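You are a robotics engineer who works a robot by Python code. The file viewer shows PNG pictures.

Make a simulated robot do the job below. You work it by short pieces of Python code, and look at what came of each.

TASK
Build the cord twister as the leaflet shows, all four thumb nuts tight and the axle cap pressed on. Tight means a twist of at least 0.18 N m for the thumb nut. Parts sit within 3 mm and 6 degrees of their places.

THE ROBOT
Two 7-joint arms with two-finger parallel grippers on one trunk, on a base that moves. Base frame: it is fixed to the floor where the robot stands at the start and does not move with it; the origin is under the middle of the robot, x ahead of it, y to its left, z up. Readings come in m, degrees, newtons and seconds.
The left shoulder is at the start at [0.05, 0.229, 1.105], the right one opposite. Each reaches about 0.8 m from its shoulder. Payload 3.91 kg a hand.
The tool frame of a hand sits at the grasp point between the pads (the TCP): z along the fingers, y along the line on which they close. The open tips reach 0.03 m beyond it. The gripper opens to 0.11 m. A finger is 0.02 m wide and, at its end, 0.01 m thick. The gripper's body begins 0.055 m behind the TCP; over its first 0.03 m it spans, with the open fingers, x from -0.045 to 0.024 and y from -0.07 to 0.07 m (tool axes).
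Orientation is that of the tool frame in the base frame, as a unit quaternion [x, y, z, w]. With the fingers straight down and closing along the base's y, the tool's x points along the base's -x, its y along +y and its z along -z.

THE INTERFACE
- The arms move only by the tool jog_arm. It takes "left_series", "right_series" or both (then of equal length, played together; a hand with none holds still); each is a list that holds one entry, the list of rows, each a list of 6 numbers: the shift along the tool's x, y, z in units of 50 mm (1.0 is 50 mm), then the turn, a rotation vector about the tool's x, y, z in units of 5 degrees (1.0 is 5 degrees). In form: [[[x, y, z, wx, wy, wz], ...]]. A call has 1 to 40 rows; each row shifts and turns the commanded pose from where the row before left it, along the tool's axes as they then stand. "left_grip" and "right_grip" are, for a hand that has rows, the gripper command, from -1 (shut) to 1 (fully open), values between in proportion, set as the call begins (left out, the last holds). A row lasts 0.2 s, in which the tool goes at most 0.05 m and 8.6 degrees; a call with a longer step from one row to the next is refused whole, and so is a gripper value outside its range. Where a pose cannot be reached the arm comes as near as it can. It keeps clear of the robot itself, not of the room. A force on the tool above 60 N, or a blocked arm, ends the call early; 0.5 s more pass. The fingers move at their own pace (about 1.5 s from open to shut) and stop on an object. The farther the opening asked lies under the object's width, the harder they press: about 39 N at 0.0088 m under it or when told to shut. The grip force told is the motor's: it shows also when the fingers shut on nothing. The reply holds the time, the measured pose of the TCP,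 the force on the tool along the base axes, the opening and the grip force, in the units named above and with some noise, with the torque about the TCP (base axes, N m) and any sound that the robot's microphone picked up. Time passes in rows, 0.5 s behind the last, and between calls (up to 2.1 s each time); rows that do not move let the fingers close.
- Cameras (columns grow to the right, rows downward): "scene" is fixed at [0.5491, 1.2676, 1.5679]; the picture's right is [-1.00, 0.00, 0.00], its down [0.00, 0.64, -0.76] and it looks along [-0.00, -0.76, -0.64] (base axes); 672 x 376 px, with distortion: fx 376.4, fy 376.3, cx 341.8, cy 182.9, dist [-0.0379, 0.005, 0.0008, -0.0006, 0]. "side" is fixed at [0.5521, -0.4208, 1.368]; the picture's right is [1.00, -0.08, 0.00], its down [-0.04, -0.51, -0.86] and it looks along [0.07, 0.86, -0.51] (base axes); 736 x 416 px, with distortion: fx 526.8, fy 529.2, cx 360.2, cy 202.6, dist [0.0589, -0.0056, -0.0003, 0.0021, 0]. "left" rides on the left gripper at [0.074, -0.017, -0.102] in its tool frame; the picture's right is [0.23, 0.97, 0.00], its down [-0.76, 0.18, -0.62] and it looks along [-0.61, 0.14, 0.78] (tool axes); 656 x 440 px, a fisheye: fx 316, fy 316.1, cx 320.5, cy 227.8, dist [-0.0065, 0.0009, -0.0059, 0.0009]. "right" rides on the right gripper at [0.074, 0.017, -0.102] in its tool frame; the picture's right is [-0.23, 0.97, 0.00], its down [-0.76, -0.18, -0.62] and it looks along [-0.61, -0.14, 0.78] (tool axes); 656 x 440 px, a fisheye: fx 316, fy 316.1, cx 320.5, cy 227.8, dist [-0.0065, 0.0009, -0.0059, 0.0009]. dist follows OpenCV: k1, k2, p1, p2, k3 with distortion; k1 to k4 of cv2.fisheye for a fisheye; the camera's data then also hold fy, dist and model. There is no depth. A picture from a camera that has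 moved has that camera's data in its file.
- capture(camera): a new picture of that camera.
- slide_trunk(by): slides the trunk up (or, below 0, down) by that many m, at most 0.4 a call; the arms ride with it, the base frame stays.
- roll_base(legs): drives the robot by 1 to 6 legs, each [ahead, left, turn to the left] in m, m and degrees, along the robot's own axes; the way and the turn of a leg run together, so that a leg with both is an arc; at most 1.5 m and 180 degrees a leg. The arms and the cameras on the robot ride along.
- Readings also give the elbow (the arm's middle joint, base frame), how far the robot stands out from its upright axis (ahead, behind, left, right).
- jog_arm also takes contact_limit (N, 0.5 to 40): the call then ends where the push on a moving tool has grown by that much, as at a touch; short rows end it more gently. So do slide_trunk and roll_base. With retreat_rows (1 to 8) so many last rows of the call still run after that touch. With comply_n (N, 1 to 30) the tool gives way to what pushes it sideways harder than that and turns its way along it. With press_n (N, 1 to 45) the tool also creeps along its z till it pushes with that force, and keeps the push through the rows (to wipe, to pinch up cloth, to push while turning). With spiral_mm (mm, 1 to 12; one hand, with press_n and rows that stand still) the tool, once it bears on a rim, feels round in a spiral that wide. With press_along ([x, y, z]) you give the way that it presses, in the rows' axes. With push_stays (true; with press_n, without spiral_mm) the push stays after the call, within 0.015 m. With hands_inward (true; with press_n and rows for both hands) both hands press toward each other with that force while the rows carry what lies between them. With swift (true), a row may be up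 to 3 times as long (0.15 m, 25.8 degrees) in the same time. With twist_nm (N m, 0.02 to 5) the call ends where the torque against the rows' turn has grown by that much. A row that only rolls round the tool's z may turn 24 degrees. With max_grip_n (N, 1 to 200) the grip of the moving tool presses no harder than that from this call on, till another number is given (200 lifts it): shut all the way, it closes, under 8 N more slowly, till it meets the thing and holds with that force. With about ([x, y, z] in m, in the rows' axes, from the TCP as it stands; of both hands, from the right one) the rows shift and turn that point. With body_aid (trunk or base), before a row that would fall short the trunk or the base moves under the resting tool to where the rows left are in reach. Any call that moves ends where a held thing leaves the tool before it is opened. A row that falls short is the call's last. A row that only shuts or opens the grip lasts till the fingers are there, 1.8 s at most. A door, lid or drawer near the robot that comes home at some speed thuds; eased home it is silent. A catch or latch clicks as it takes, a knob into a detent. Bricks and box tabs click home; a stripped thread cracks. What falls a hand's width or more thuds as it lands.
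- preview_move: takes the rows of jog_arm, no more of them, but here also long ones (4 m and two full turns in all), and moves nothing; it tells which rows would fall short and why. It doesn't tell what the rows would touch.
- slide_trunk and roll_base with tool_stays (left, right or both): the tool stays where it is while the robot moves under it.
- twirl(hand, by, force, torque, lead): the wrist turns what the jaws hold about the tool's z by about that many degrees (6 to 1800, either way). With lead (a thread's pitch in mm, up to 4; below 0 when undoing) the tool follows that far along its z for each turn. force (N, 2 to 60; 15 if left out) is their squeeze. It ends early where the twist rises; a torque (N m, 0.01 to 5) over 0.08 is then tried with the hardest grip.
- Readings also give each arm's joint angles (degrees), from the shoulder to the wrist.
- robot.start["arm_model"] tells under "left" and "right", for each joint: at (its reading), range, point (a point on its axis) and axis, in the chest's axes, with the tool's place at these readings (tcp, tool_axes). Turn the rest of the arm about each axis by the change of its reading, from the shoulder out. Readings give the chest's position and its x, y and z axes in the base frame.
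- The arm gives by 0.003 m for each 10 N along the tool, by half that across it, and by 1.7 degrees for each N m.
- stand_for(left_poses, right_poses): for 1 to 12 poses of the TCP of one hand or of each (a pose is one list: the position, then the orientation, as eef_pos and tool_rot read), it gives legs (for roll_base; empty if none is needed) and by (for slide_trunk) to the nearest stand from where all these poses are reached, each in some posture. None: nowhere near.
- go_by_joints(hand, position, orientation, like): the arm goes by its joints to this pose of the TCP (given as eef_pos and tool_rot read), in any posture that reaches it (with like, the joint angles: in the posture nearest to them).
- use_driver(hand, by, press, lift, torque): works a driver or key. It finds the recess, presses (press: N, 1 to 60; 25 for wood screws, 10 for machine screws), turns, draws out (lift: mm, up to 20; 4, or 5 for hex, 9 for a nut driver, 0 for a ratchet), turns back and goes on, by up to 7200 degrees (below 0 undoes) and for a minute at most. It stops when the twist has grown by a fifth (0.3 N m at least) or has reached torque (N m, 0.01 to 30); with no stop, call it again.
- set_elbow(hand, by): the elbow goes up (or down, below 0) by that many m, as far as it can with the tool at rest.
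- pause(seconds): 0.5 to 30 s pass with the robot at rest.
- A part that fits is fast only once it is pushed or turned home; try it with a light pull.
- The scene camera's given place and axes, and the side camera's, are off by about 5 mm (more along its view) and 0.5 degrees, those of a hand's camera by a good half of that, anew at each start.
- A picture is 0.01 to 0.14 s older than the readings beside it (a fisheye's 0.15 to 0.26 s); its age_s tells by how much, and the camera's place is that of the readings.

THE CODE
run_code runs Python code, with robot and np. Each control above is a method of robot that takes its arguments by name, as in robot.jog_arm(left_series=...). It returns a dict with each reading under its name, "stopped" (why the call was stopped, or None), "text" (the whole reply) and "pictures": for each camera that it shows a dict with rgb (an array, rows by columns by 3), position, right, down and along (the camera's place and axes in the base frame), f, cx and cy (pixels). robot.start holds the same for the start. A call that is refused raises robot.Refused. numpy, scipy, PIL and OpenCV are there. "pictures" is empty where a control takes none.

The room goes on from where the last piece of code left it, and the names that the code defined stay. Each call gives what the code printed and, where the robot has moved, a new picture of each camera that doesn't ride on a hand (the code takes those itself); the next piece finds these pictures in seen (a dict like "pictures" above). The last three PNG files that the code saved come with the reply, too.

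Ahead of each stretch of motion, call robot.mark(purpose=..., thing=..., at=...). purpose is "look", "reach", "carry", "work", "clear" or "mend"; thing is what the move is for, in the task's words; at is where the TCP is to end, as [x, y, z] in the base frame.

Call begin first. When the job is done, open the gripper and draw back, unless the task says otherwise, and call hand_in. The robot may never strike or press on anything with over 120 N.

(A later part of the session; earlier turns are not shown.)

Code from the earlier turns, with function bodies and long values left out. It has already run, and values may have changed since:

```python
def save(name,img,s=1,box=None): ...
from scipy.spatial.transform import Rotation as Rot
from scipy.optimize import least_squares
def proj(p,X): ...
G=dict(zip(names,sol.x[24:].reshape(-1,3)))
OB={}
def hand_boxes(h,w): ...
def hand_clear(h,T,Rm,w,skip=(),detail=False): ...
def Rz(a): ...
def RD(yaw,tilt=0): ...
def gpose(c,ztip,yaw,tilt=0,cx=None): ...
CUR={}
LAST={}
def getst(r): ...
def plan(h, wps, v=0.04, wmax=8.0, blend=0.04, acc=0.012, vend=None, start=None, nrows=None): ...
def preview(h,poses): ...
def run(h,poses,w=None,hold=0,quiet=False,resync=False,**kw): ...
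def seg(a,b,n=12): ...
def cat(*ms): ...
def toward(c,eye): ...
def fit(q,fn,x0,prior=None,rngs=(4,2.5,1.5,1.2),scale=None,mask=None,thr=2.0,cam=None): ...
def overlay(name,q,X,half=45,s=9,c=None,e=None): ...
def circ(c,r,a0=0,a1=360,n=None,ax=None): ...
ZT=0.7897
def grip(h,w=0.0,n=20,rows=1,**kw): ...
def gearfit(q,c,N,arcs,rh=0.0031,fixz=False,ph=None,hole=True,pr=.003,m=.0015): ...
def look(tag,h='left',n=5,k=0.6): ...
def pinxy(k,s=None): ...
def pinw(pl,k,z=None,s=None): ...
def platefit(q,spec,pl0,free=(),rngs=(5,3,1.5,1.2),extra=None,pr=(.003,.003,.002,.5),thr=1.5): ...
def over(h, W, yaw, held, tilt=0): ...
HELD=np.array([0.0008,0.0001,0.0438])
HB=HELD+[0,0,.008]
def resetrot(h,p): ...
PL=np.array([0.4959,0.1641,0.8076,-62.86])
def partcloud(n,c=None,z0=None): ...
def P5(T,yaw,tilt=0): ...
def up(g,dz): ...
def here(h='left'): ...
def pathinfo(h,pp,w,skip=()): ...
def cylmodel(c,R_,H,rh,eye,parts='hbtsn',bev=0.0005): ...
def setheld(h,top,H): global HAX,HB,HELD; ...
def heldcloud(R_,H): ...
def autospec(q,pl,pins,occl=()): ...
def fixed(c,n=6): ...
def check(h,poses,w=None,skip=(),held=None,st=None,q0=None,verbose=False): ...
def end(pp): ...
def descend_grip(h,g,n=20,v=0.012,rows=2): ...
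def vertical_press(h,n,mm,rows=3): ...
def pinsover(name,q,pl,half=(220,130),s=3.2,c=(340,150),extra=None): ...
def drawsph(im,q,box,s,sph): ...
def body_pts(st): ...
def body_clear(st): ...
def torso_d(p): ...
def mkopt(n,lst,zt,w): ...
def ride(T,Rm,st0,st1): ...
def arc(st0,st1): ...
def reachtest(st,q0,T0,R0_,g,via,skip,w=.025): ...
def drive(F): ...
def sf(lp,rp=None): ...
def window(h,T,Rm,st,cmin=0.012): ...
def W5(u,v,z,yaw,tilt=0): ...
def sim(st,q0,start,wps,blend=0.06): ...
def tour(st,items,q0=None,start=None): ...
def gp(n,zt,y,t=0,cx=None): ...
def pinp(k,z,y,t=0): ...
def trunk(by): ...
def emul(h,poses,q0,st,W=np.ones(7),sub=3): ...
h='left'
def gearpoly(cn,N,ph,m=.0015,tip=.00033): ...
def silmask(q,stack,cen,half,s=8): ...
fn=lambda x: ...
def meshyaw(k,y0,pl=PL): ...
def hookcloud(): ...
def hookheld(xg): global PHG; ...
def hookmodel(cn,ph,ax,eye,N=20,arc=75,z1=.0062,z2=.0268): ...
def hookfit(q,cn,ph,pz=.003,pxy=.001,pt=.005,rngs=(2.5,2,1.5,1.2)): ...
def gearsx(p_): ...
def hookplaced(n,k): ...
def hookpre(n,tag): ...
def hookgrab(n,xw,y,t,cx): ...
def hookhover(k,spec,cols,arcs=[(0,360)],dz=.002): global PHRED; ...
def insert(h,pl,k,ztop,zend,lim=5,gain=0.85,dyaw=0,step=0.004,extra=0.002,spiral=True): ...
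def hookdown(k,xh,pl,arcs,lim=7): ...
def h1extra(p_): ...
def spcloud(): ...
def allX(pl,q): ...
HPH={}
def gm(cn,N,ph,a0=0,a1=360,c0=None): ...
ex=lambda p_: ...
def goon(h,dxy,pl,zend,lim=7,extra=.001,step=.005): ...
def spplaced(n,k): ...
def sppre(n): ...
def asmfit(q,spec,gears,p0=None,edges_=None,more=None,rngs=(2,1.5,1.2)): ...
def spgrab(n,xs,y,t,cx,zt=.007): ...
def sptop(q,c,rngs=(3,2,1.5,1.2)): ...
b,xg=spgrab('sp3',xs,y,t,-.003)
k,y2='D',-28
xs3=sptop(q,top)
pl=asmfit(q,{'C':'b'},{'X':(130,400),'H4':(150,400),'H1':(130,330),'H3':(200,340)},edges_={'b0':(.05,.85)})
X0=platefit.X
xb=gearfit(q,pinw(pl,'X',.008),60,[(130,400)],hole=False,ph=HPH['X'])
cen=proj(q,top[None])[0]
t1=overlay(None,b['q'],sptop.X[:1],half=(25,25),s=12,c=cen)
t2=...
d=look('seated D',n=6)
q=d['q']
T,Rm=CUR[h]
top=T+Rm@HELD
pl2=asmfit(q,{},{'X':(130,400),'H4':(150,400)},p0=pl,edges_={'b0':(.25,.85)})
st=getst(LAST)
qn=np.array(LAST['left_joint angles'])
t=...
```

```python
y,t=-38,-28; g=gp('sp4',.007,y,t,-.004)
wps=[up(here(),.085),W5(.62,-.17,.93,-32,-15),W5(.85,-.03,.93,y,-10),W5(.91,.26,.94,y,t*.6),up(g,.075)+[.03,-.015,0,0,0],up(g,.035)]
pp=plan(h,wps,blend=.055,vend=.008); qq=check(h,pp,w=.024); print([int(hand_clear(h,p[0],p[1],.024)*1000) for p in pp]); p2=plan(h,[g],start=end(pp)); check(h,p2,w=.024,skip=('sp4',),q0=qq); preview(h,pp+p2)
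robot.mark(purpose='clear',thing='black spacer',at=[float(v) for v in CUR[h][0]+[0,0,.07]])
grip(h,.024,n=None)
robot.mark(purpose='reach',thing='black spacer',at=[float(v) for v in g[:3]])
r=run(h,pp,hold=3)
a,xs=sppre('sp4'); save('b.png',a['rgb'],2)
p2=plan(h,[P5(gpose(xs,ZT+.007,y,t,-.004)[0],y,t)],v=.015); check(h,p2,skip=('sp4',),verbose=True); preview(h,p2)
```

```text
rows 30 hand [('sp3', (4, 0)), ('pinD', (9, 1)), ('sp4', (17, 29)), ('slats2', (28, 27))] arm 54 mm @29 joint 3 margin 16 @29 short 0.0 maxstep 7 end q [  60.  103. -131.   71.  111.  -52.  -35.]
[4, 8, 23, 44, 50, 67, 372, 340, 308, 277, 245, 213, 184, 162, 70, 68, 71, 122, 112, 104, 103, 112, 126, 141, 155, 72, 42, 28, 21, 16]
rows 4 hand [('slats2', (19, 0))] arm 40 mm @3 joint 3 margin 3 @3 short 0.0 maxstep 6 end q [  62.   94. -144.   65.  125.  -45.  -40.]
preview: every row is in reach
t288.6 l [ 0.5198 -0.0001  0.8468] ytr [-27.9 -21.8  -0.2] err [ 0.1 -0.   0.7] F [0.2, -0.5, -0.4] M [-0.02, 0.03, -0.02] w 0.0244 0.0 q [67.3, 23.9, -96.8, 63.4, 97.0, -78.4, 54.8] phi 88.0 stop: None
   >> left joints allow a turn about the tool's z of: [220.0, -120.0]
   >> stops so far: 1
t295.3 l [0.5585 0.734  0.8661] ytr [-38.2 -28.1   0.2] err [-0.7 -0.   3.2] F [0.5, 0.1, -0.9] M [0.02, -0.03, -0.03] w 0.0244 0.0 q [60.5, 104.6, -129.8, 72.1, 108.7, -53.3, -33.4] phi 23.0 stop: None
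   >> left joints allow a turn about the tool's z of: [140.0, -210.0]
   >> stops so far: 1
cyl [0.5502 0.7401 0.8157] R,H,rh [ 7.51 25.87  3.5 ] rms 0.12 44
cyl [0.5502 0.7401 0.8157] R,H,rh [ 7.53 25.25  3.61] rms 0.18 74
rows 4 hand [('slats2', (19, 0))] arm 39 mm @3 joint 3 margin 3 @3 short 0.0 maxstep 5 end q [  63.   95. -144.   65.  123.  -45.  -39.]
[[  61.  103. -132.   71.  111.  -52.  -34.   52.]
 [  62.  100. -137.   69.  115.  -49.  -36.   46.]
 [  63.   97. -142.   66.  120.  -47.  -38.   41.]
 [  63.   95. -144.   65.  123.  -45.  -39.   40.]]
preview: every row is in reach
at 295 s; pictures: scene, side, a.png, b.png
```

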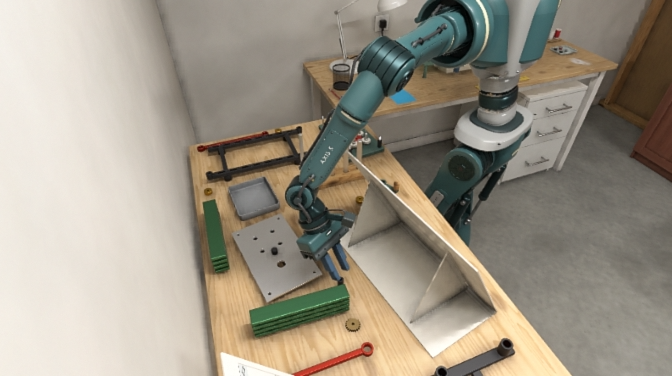

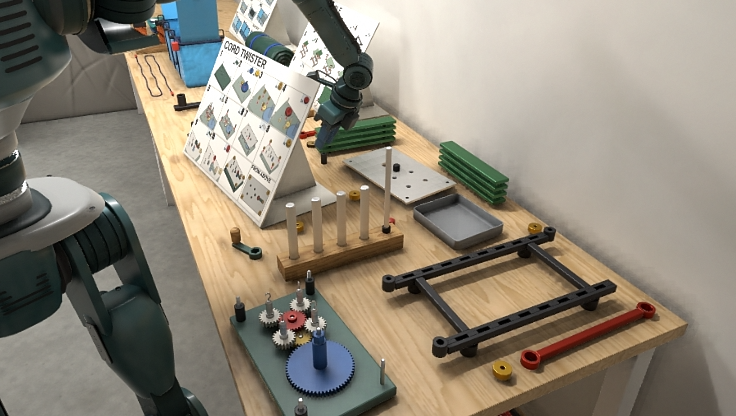

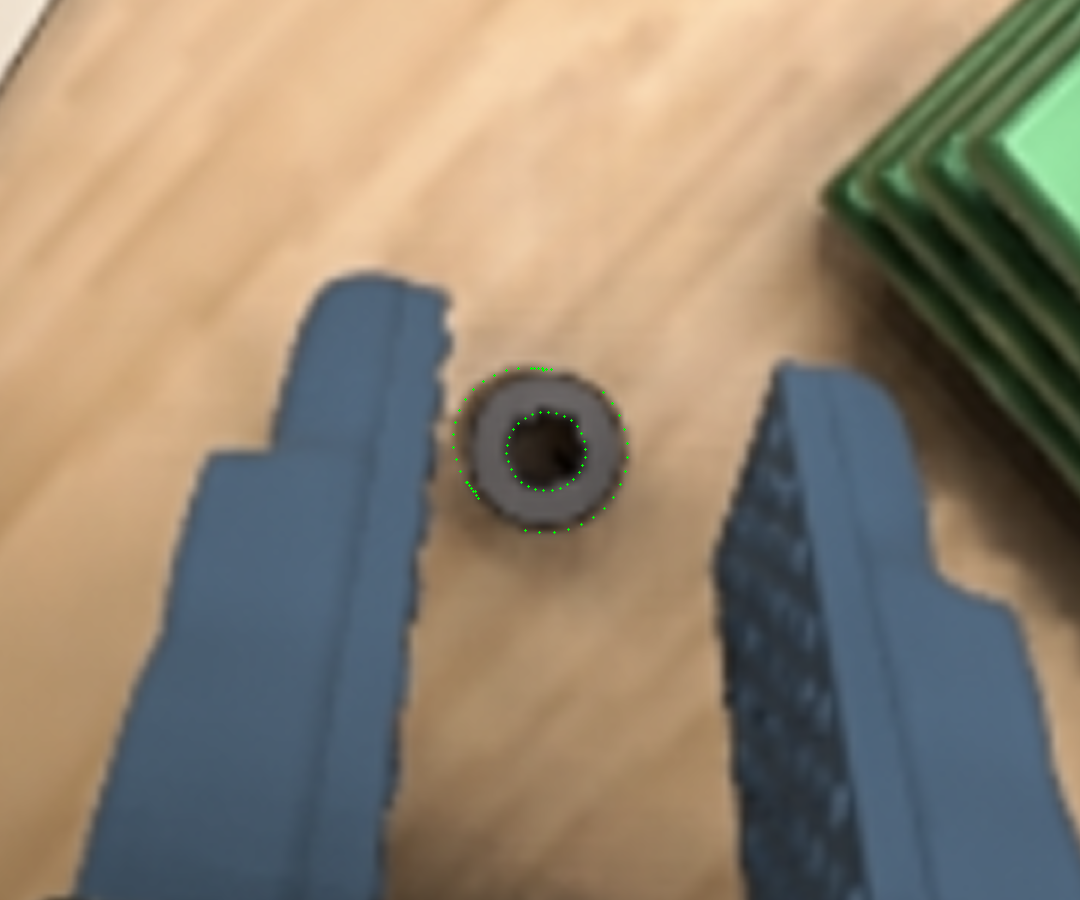

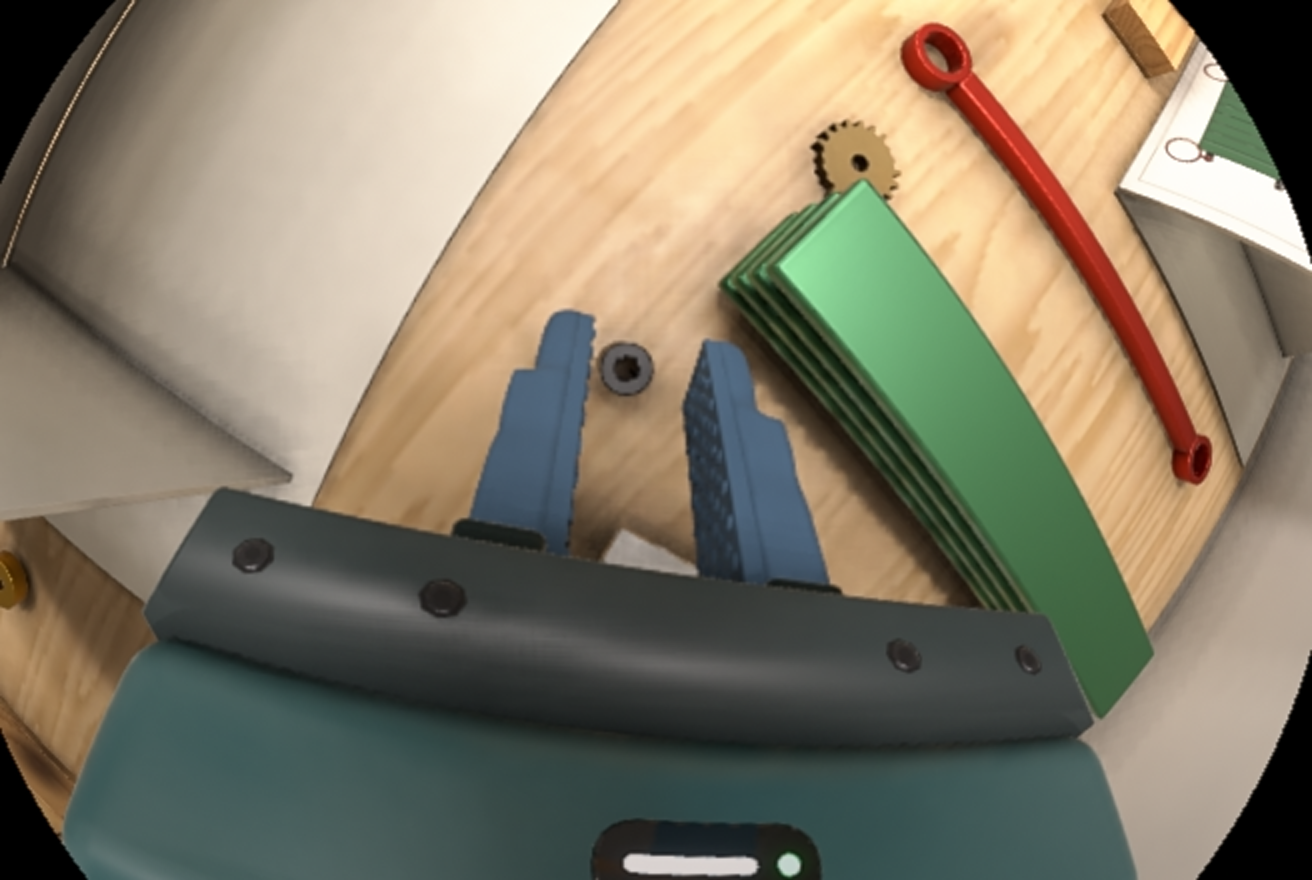

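```python
A_SP4=a; q=a['q']; g=P5(gpose(xs,ZT+.007,y,t,-.004)[0],y,t)
B_=hand_boxes(h,.024); cor=np.array([[x_,y_,z_] for a_,b_ in B_[:7] for x_ in (a_[0],b_[0]) for y_ in (a_[1],b_[1]) for z_ in (a_[2],b_[2])])@RD(y,t).T+g[:3]
overlay('a.png',q,OB['slats2'][::3],half=(170,150),s=3.5,c=(450,200)); print(OB['slats2'][:,2].max()-ZT, cor[:,2].min()-ZT)
```

```text
0.06530000000000014 0.007000000000000006
at 295 s; pictures: a.png
```

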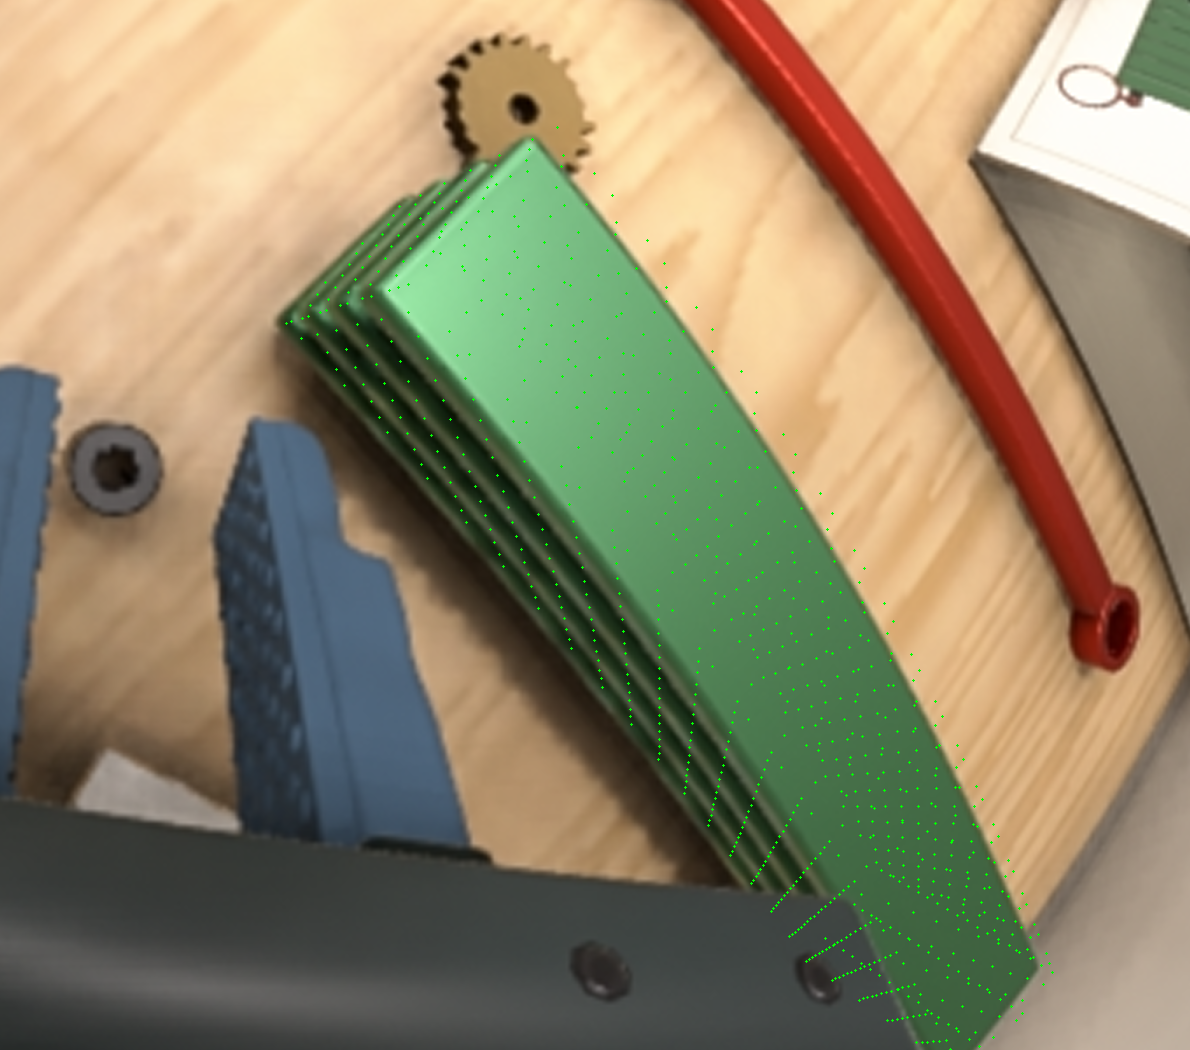

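```python
b,xg=spgrab('sp4',xs,y,t,-.004)
k,y2='C',-45
tgt=over(h,pinw(PL,k,.053),y2,HB,t); endp=up(tgt,-.053)
print(k,y2,hand_clear(h,endp[:3],RD(y2,t),.023,skip=('pin'+k,'base'),detail=True))
pp=plan(h,[up(here(),.07)+[.02,-.015,0,0,0],W5(.90,.26,.93,y,t*.6),W5(.85,-.03,.93,y,-10),up(tgt,.02)+[.03,.01,0,0,0],tgt],blend=.05,vend=.006); qq=check(h,pp,held=spcloud()); check(h,plan(h,[endp],start=end(pp)),q0=qq,skip=('pin'+k,)); preview(h,pp)
```

```text
t297.4 l [0.5596 0.7331 0.8276] ytr [-38.2 -28.1   0.2] err [ 1.1 -0.5 -0.3] F [-0.4, 0.8, -0.4] M [-0.04, -0.01, 0.0] w 0.0244 0.1 q [57.5, 94.6, -139.7, 65.8, 123.4, -44.8, -38.3] phi 9.0 stop: None
   >> left joints allow a turn about the tool's z of: [130.0, -210.0]
   >> stops so far: 1
t299.3 l [0.5599 0.7333 0.8278] ytr [-37.9 -28.1  -0.4] err [ 1.4 -0.3 -0.1] F [-0.4, 0.0, 0.5] M [-0.01, 0.0, 0.0] w 0.0129 9.9 q [57.6, 94.3, -140.1, 65.1, 124.9, -45.2, -39.8] phi 9.0 stop: None
   >> left joints allow a turn about the tool's z of: [130.0, -210.0]
   >> stops so far: 1
top [0.5505 0.7402 0.0037 0.0071] d [0.3212 0.0611] 0.20949834799337516
[ 4.2699 -0.1346 15.7356] [-7.9787 -0.0299 38.6695]
C -45 [(0.0225, 'blue'), (0.0507, 'frame'), (0.0645, 'pinX'), (0.0831, 'sp3')]
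rows 27 hand [('pinC', (18, 26)), ('slats2', (25, 0)), ('rod5', (63, 13)), ('frame', (65, 21))] arm 43 mm @0 joint 3 margin 9 @0 short 0.1 maxstep 9 end q [ 73.  26. -95.  48.  98. -96.  23.]
  held [37 38 41 56 62 67 66 77 81 79 73 75 73 73 62 57 59 66 55 54 55 52 46 28 17 12 10]
rows 5 hand [('base', (7, 4)), ('blue', (60, 0))] arm 137 mm @4 joint 6 margin 20 @0 short 0.1 maxstep 4 end q [ 67.  19. -96.  35.  97. -92.  16.]
preview: every row is in reach
at 299 s; pictures: scene, side, b.png
```

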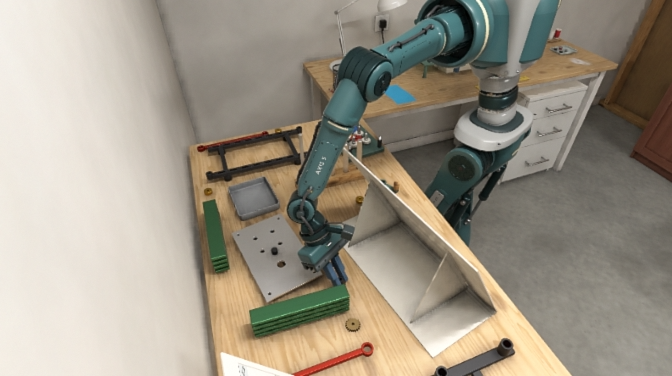

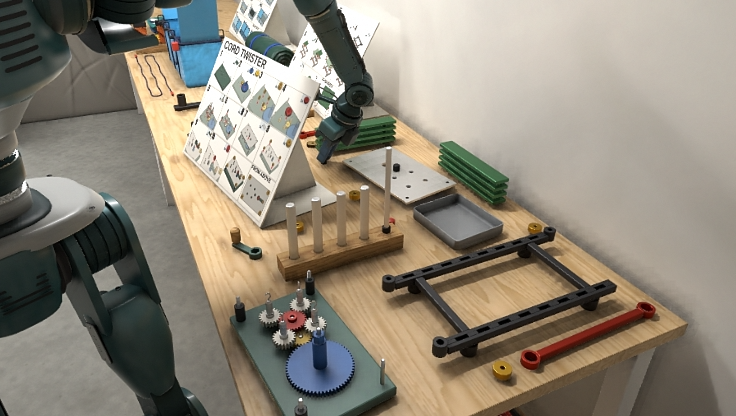

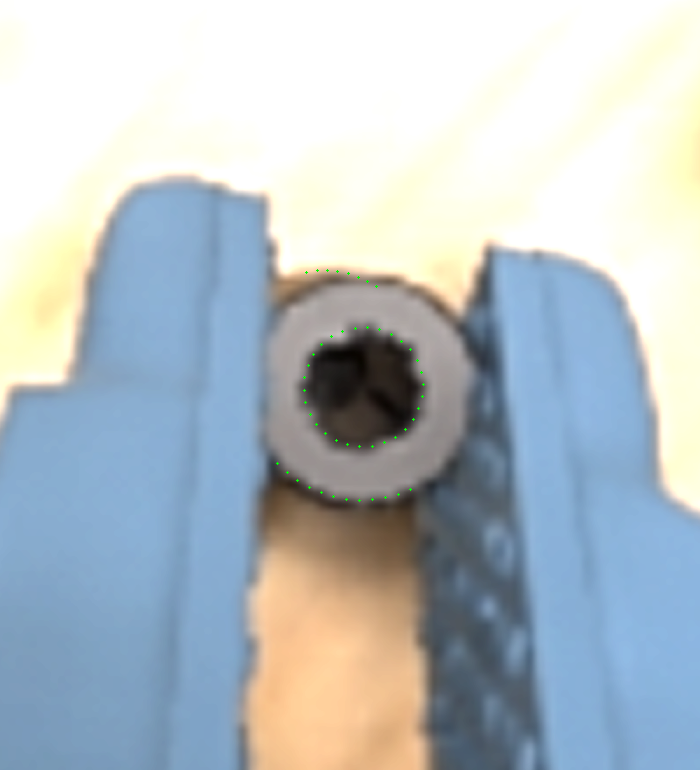

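```python
y2=-10
tgt=over(h,pinw(PL,k,.053),y2,HB,t); endp=up(tgt,-.053)
print(k,y2,hand_clear(h,endp[:3],RD(y2,t),.023,skip=('pin'+k,'base'),detail=True))
pp=plan(h,[up(here(),.07)+[.02,-.015,0,0,0],W5(.90,.26,.93,y,t*.6),W5(.85,-.03,.93,-25,-10),up(tgt,.02)+[.03,.01,0,0,0],tgt],blend=.05,vend=.006); qq=check(h,pp,held=spcloud()); check(h,plan(h,[endp],start=end(pp)),q0=qq,skip=('pin'+k,)); preview(h,pp)
robot.mark(purpose='carry',thing='black spacer',at=[float(v) for v in tgt[:3]])
r=run(h,pp,hold=3)
c=look('hover C',n=8); q=c['q']; T,Rm=CUR[h]; top=T+Rm@HELD
xs3=sptop(q,top)
overlay('a.png',q,np.vstack([allX(PL,q),sptop.X]),half=(250,170),s=2.4,c=(330,170))
```

```text
C -10 [(0.0272, 'blue'), (0.051, 'frame'), (0.0694, 'pinX'), (0.0867, 'sp3')]
rows 27 hand [('pinC', (18, 26)), ('slats2', (25, 0)), ('frame', (60, 22)), ('rod5', (62, 13))] arm 43 mm @0 joint 3 margin 9 @0 short 0.1 maxstep 9 end q [ 71.  35. -92.  54. 107. -87.  51.]
  held [37 38 41 56 62 67 66 77 81 79 73 75 73 73 63 57 59 67 55 54 55 52 46 28 17 12 10]
rows 5 hand [('base', (7, 4)), ('blue', (64, 0))] arm 137 mm @4 joint 6 margin 28 @0 short 0.0 maxstep 4 end q [ 66.  29. -92.  43. 107. -84.  45.]
preview: every row is in reach
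t305.4 l [0.6264 0.0558 0.8978] ytr [-10.2 -27.9  -0. ] err [-0.5  0.6 -0.7] F [0.3, 0.4, -0.1] M [-0.01, -0.02, 0.03] w 0.0128 9.7 q [66.9, 34.6, -84.1, 54.2, 101.5, -89.6, 52.2] phi 91.0 stop: None
   >> left joints allow a turn about the tool's z of: [220.0, -120.0]
   >> stops so far: 1
top [0.6159 0.0574 0.0035 0.0074] d [0.4184 0.235 ] 0.2823105784826995
at 305 s; pictures: scene, side, a.png
```

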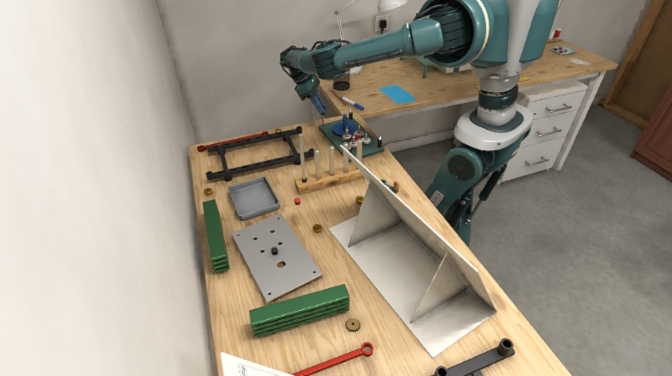

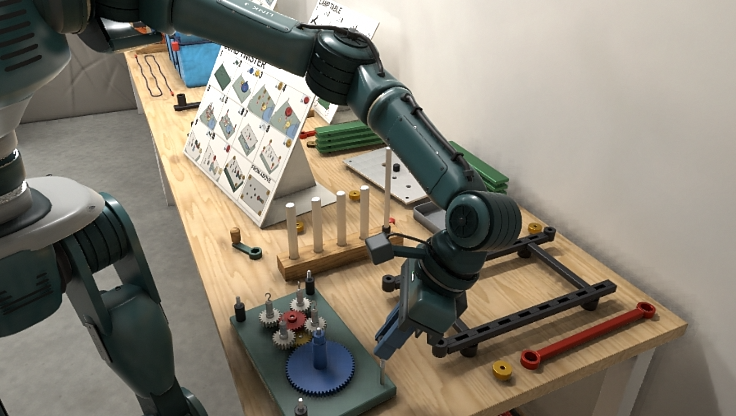

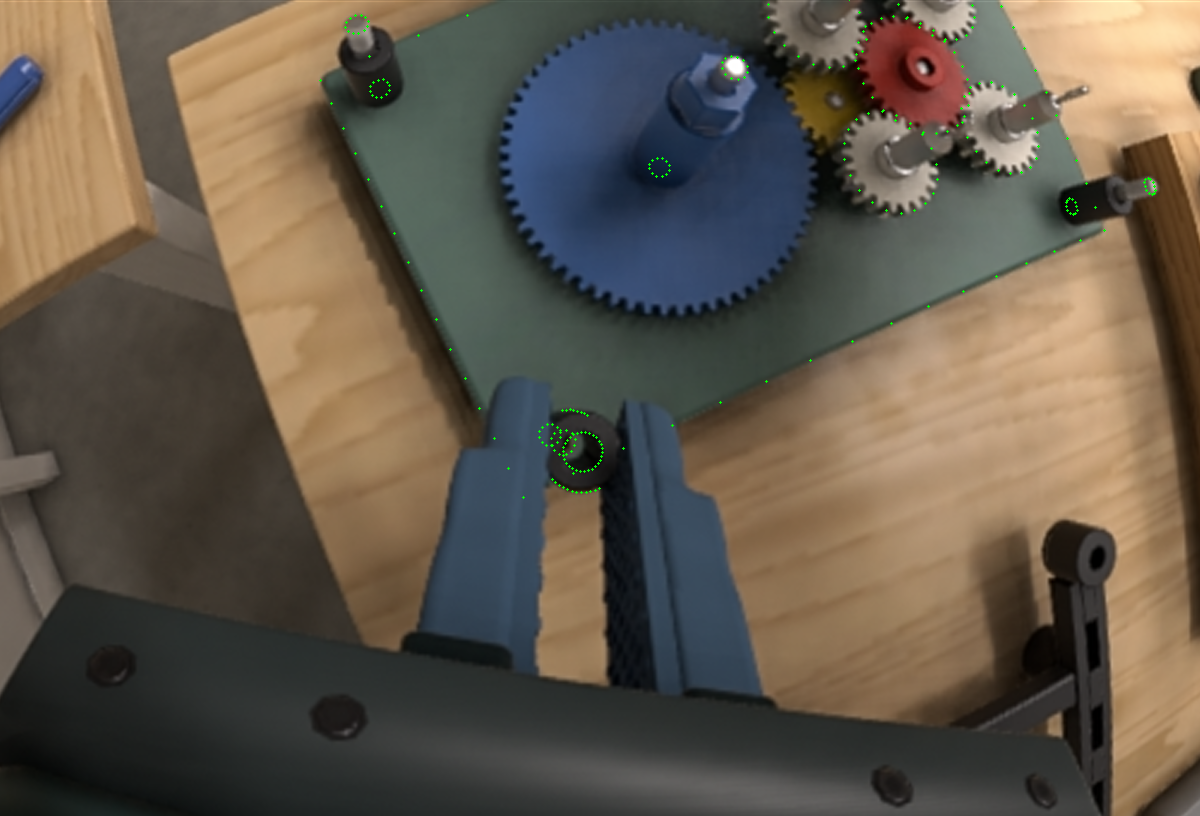

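```python
C_SHOT=c
spm=lambda p_,k_,w_='bs':cylmodel(pinw(p_,k_,.0265),.0074,.0265,.0034,q['position'],w_)
pl=asmfit(q,{},{'X':(-130,100),'H3':(-140,0),'M':(-150,30)},edges_={'b1':(.05,.85)},more=lambda p_:cat(spm(p_,'D'),spm(p_,'B'))); X0=platefit.X; C_PL=pl
print('offset',(pinw(pl,'C',0)-xs3[:3])*1000,(pinw(pl,'C',0)-top)*1000)
overlay('b.png',q,X0,half=(200,110),s=3,c=(390,110))
off=(pinw(pl,'C',0)-(xs3+top)/2)[:2]
if np.linalg.norm(off)<.003 and fit.rms<.35:
    setheld(h,(xs3+top)/2,.0265)
    robot.mark(purpose='carry',thing='black spacer',at=[float(v) for v in over(h,pinw(pl,'C',0),y2,HB,t)[:3]])
    left=insert(h,pl,'C',.043,0,lim=6,extra=.001,gain=.9,step=.005)
    d=look('seated C',n=6); q=d['q']; T,Rm=CUR[h]; top=T+Rm@HELD
    pl2=asmfit(q,{},{'X':(-100,100),'H3':(-140,0)},p0=pl,edges_={'b1':(.25,.85)}); print('offset',(pinw(pl2,'C',0)-top)*1000)
    overlay('a.png',q,np.vstack([platefit.X,circ(top,.0034)[0],circ(top,.007)[0],circ(pinw(pl2,'C',.043),.002)[0]]),half=(170,140),s=3.5,c=(400,140))
```

```text
start shift -0.5 0.0
plate [0.4959 0.164  0.8081] -63.11 {} sd [0.04 0.03 0.08] 0.02 rms 0.18 419
offset [ -0.3771  -0.9739 -77.8495] [  0.0413  -0.7389 -77.8495]
offset [ -0.17  -0.86 -51.35] gap 8.3
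t308.2 l [0.6269 0.0554 0.8458] ytr [-10.2 -28.   -0. ] err [0.6 0.8 0.3] F [-0.3, -1.3, -0.5] M [0.0, 0.03, -0.03] w 0.0127 9.6 q [62.6, 28.8, -83.8, 43.1, 99.8, -86.4, 45.7] phi 93.0 stop: None
   >> left joints allow a turn about the tool's z of: [210.0, -130.0]
   >> stops so far: 1
bottom now at -1.0 mm
start shift 2.0 -1.5
plate [0.4975 0.1614 0.8088] -62.31 {} sd [0.07 0.05 0.1 ] 0.05 rms 0.41 202
offset [  2.6985  -1.3442 -24.9653]
at 308 s; pictures: scene, side, b.png, a.png
```

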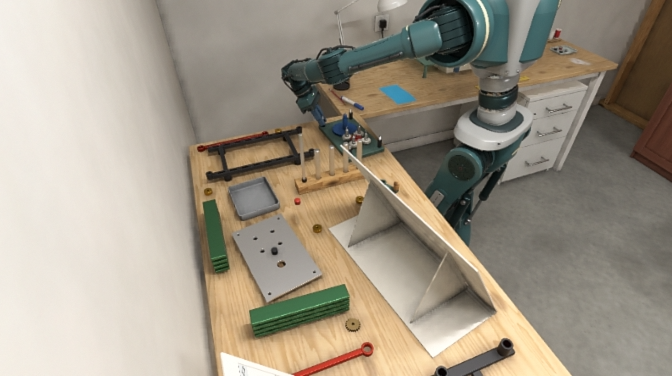

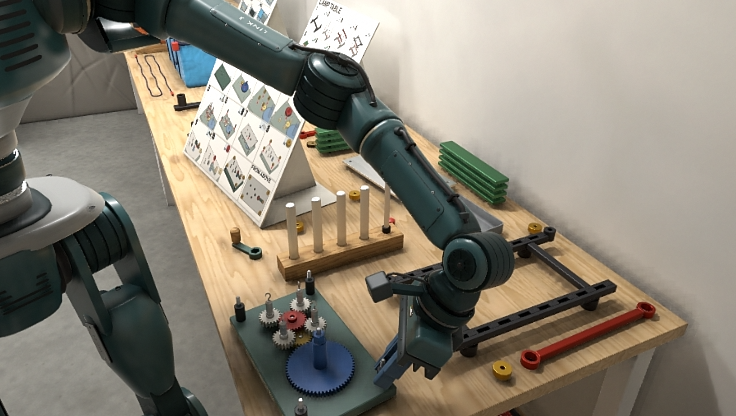

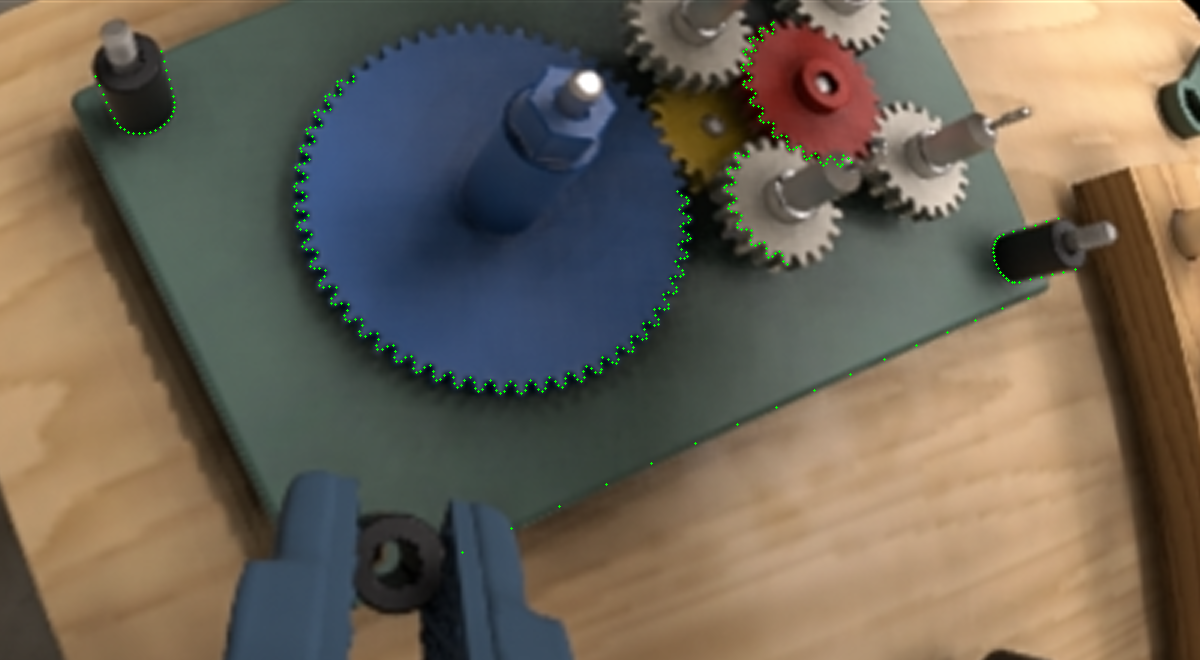

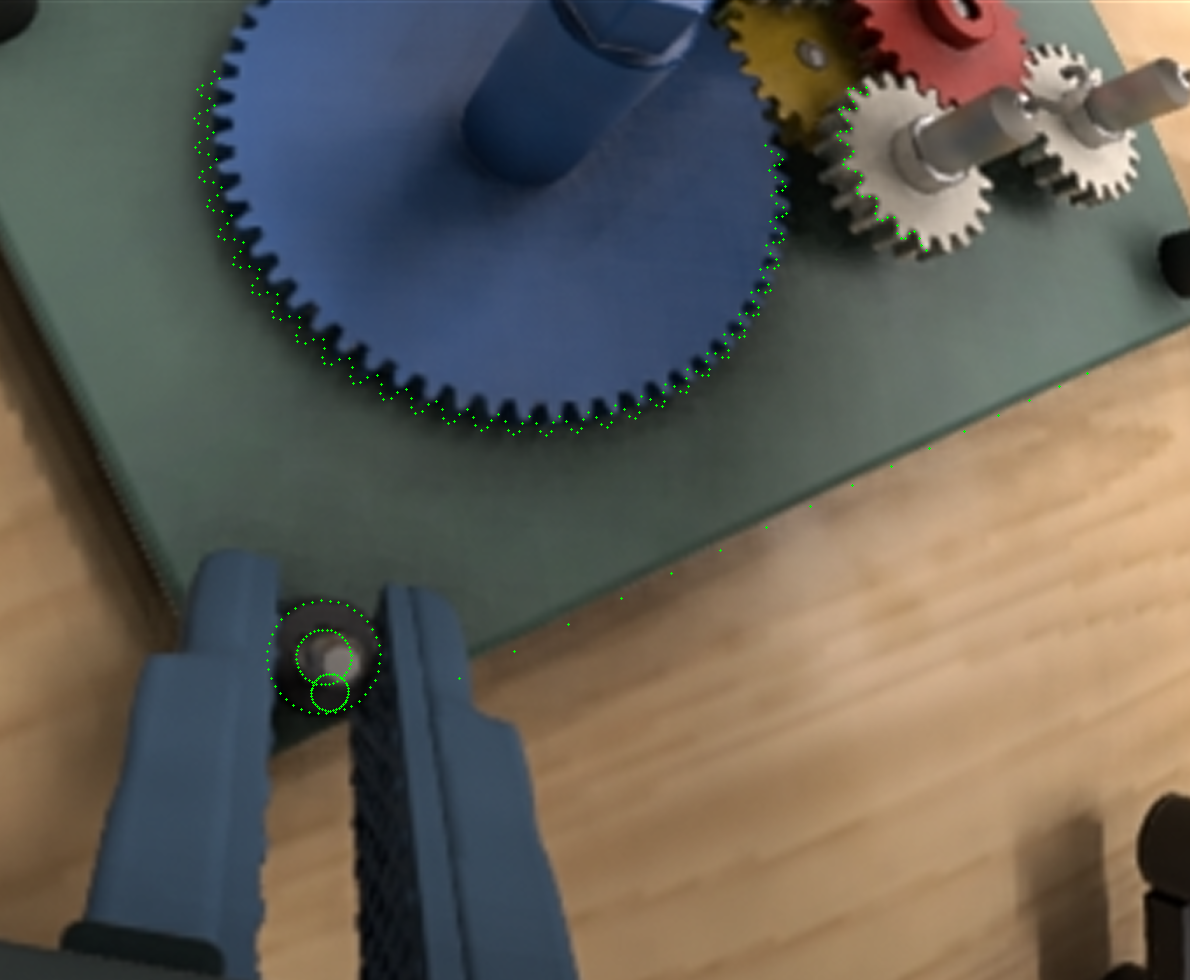

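```python
spplaced('sp4','C')
y,t=31.3,10; g=P5(gpose(G['knob'],.8072,y,t,.0025)[0],y,t)
wps=[up(here(),.075),W5(.84,-.04,.93,5,-8),W5(.91,.2,.93,y,t*.7),up(g,.07),up(g,.035)]
pp=plan(h,wps,blend=.055,vend=.008); qq=check(h,pp,w=.024); print([int(hand_clear(h,p[0],p[1],.024)*1000) for p in pp]); p2=plan(h,[g],start=end(pp)); check(h,p2,w=.024,skip=('knob',),q0=qq); preview(h,pp+p2)
robot.mark(purpose='clear',thing='black spacer',at=[float(v) for v in CUR[h][0]+[0,0,.07]])
grip(h,.024,n=None)
robot.mark(purpose='reach',thing='top plate',at=[float(v) for v in g[:3]])
r=run(h,pp,hold=3)
a=look('pre knob',n=10); A_KN=a; save('b.png',a['rgb'],2)
```

```text
rows 23 hand [('sp4', (4, 0)), ('pinC', (9, 1)), ('knob', (21, 22)), ('rod5', (36, 13))] arm 79 mm @22 joint 6 margin 25 @3 short 0.0 maxstep 6 end q [  55.  102. -114.   70.  119.  -32.   33.]
[4, 8, 20, 69, 74, 269, 243, 217, 192, 173, 101, 72, 48, 35, 36, 139, 137, 139, 142, 144, 37, 25, 20]
rows 4 hand [('nut2', (111, 3))] arm 63 mm @3 joint 3 margin 25 @3 short 0.0 maxstep 4 end q [  56.   96. -122.   65.  129.  -27.   27.]
preview: every row is in reach
t308.7 l [0.6268 0.0553 0.8458] ytr [-10.2 -28.   -0. ] err [0.2 0.3 0.1] F [0.4, 0.5, 0.1] M [-0.01, 0.02, -0.01] w 0.0238 0.0 q [62.6, 28.8, -83.8, 43.1, 99.8, -86.4, 45.7] phi 93.0 stop: None
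   >> left joints allow a turn about the tool's z of: [210.0, -130.0]
   >> stops so far: 1
t314.0 l [0.7113 0.6563 0.8738] ytr [31.3 10.1 -0.1] err [-0.5  1.7  0.3] F [-0.3, -0.5, -0.7] M [0.03, 0.05, 0.0] w 0.0238 0.1 q [55.4, 102.7, -113.8, 71.1, 118.2, -32.4, 33.1] phi 35.0 stop: None
   >> left joints allow a turn about the tool's z of: [210.0, -140.0]
   >> stops so far: 1
at 314 s; pictures: scene, side, b.png
```

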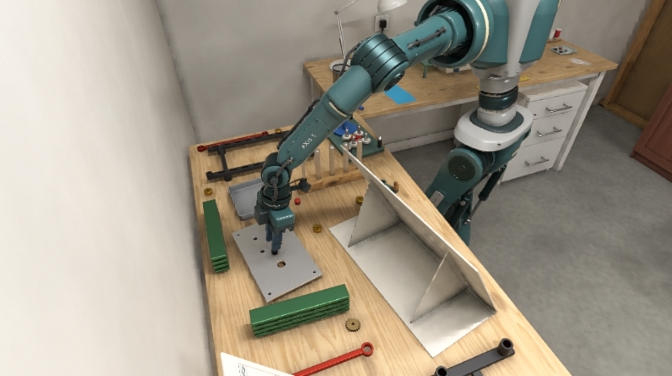

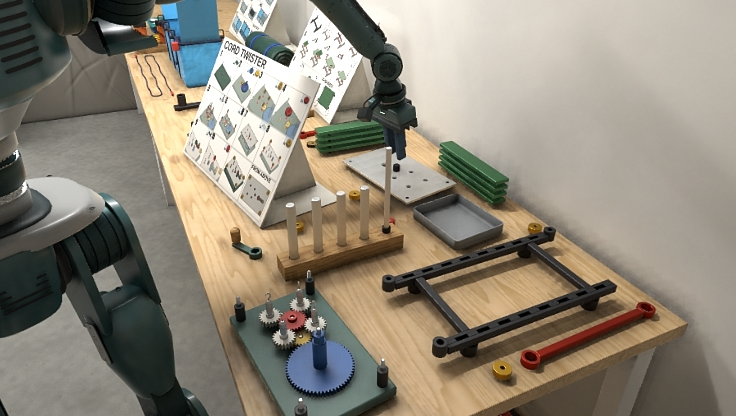

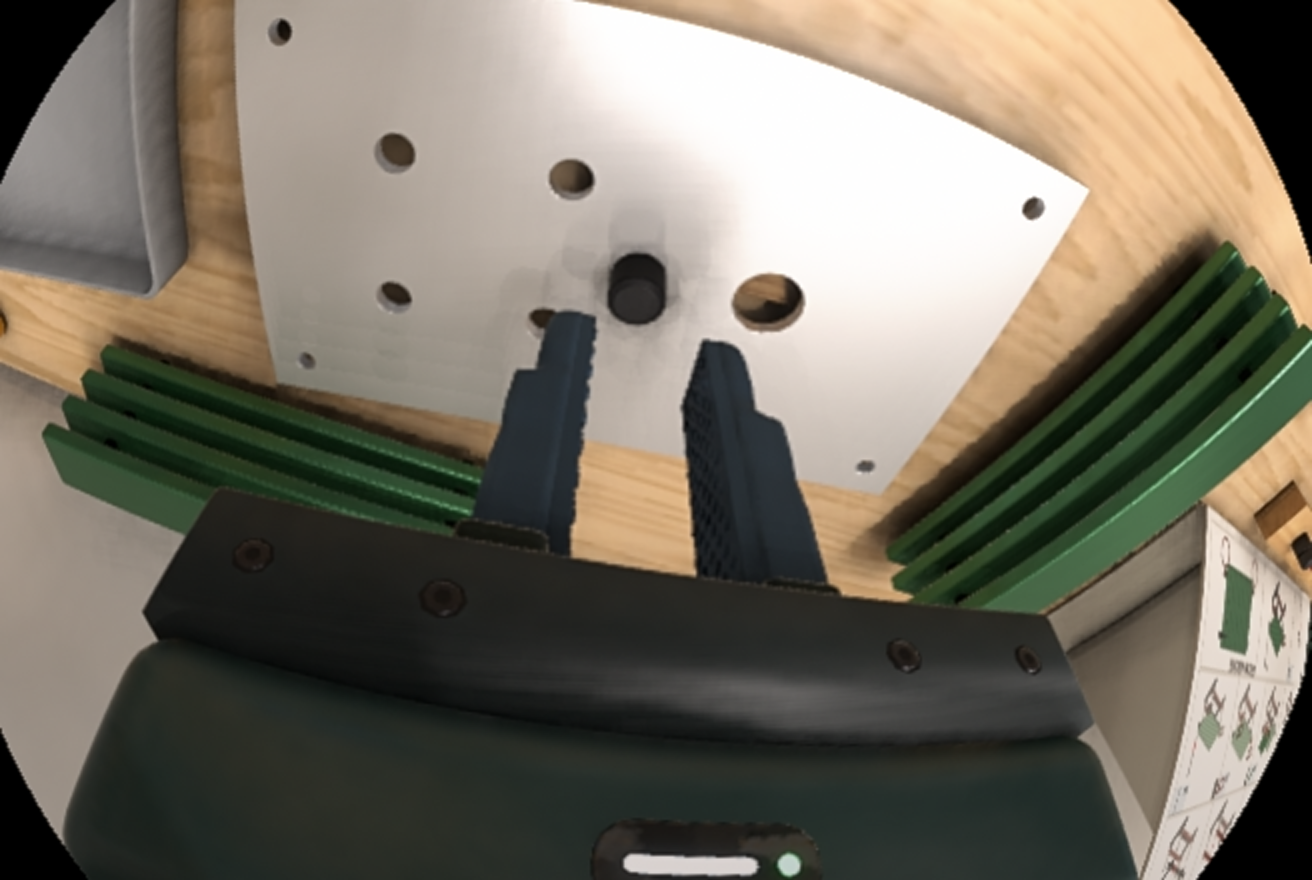

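```python
q=a['q']
TH={k:pinxy(k)[:2].copy() for k in ('A','B','C','D','H1','H2','H3','H4','X')}
TP=dict(rS=.0035,rH=.0057,rX=.0100,ka=.045,kb=0.,kr=.007,kh=.016,th=.005,ma=.012,mb=.012)
def tpR(x): return Rz(np.radians(x[3]))@Rot.from_rotvec([x[4],x[5],0]).as_matrix()
def tpw(x,v): return np.asarray(v,float)@tpR(x).T+x[:3]
def tpmodel(x,eye,holes,s=None,arc=100,knob=False,edges_=None,far=False,under=False):
    s=s or TP; Rm=tpR(x); el=Rm.T@(eye-x[:3]); ms=[]
    for k in holes:
        c_=np.r_[TH[k],0]; r_=s['rX'] if k=='X' else s['rH'] if k[0]=='H' else s['rS']; an=toward(c_,el); n=20 if k=='X' else 14 if k[0]=='H' else 10
        ms.append(circ(c_,r_,an-arc,an+arc,n))
        if far: ms.append(circ(c_,r_,an+arc+10,an+350-arc,n//2))
        if under: ms.append(circ(c_-[0,0,s['th']],r_,an+150,an+210,5))
    if knob: ms.append(cylmodel([s['ka'],s['kb'],s['kh']],s['kr'],s['kh'],.003,el,knob if isinstance(knob,str) else 'bts'))
    if edges_:
        a0,a1,b0,b1=-.06-s['ma'],.15+s['ma'],-.058-s['mb'],.058+s['mb']
        for w,(s0,s1) in edges_.items():
            A,B=[np.r_[v,0] for v in {'a0':((a0,b0),(a0,b1)),'a1':((a1,b0),(a1,b1)),'b0':((a0,b0),(a1,b0)),'b1':((a0,b1),(a1,b1))}[w]]; ms.append(seg(A+(B-A)*s0,A+(B-A)*s1,16))
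    P,Tg=cat(*ms); return P@Rm.T+x[:3],Tg@Rm.T
def tpfit(q,x0,holes,free=(),pr=(.003,.003,.003,1,.01,.01),rngs=(4,3,2,1.5,1.2),**kw):
    def fn(x):
        s=dict(TP); s.update(dict(zip(free,x[6:]))); return tpmodel(x[:6],q['position'],holes,s,**kw)
    x=fit(q,fn,np.r_[x0[:6],[TP[k] for k in free]],prior=list(pr)+[.002]*len(free),rngs=rngs); tpfit.X=fn(x)[0]
    print('top plate',x[:3],'yaw',round(x[3],2),'tilt',np.degrees(x[4:6]).round(2),{k:round(v*1000,2) for k,v in zip(free,x[6:])},'sd',(fit.sd[:3]*1000).round(2),round(fit.sd[3],2),np.degrees(fit.sd[4:6]).round(2),'rms',round(fit.rms,2),fit.n); return x
pts={'B':(280,31),'C':(1033,208),'A':(307,361),'D':(865,466),'H2':(395,152),'H3':(571,179),'H1':(394,295),'X':(768,301)}
so=least_squares(lambda x:np.concatenate([proj(q,tpw(x,[*TH[k],0])[None])[0]-(np.array(v)/2-.25) for k,v in pts.items()]),[.7375,.6175,.806,121.3,0,0],x_scale=[1e-3,1e-3,1e-3,1,.01,.01]); x0=so.x; print(x0,np.abs(so.fun).max())
xt=tpfit(q,x0,list(pts),free=('rS','rH','rX','ma','mb'),far=True,edges_={'a0':(.02,.9),'a1':(.02,.98),'b1':(.5,.98),'b0':(.02,.3)},rngs=(3,2,1.5,1.2)); TP.update(dict(zip(('rS','rH','rX','ma','mb'),xt[6:]))); X0=tpfit.X
xk=tpfit(q,xt,[],free=('ka','kb','kr','kh'),knob=True,pr=(1e-6,1e-6,1e-6,1e-4,1e-6,1e-6)); X1=tpfit.X
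xu=tpfit(q,xt,['X','H1','H2','H3'],free=('th',),under=True,pr=(1e-6,1e-6,1e-6,1e-4,1e-6,1e-6),rngs=(2,1.5,1.2))
overlay('a.png',q,np.vstack([X0,X1,tpfit.X]),half=(150,100),s=4.2,c=(270,105))
overlay('b.png',q,np.vstack([X0,X1,tpfit.X]),half=(130,100),s=4.6,c=(430,160))
```

```text
[  0.7412   0.6149   0.8059 121.2631   0.0029  -0.0012] 0.8027487697270601
top plate [0.7413 0.6149 0.8064] yaw 121.24 tilt [ 0.21 -0.01] {'rS': np.float64(3.65), 'rH': np.float64(5.89), 'rX': np.float64(10.67), 'ma': np.float64(14.97), 'mb': np.float64(14.1)} sd [0.04 0.03 0.06] 0.02 [0.04 0.03] rms 0.12 217
top plate [0.7413 0.6149 0.8064] yaw 121.24 tilt [ 0.21 -0.01] {'ka': np.float64(48.05), 'kb': np.float64(-0.84), 'kr': np.float64(7.9), 'kh': np.float64(13.65)} sd [0. 0. 0.] 0.0 [0. 0.] rms 0.09 44
top plate [0.7413 0.6149 0.8064] yaw 121.24 tilt [ 0.21 -0.01] {'th': np.float64(4.7)} sd [0. 0. 0.] 0.0 [0. 0.] rms 0.12 82
at 314 s; pictures: a.png, b.png
```

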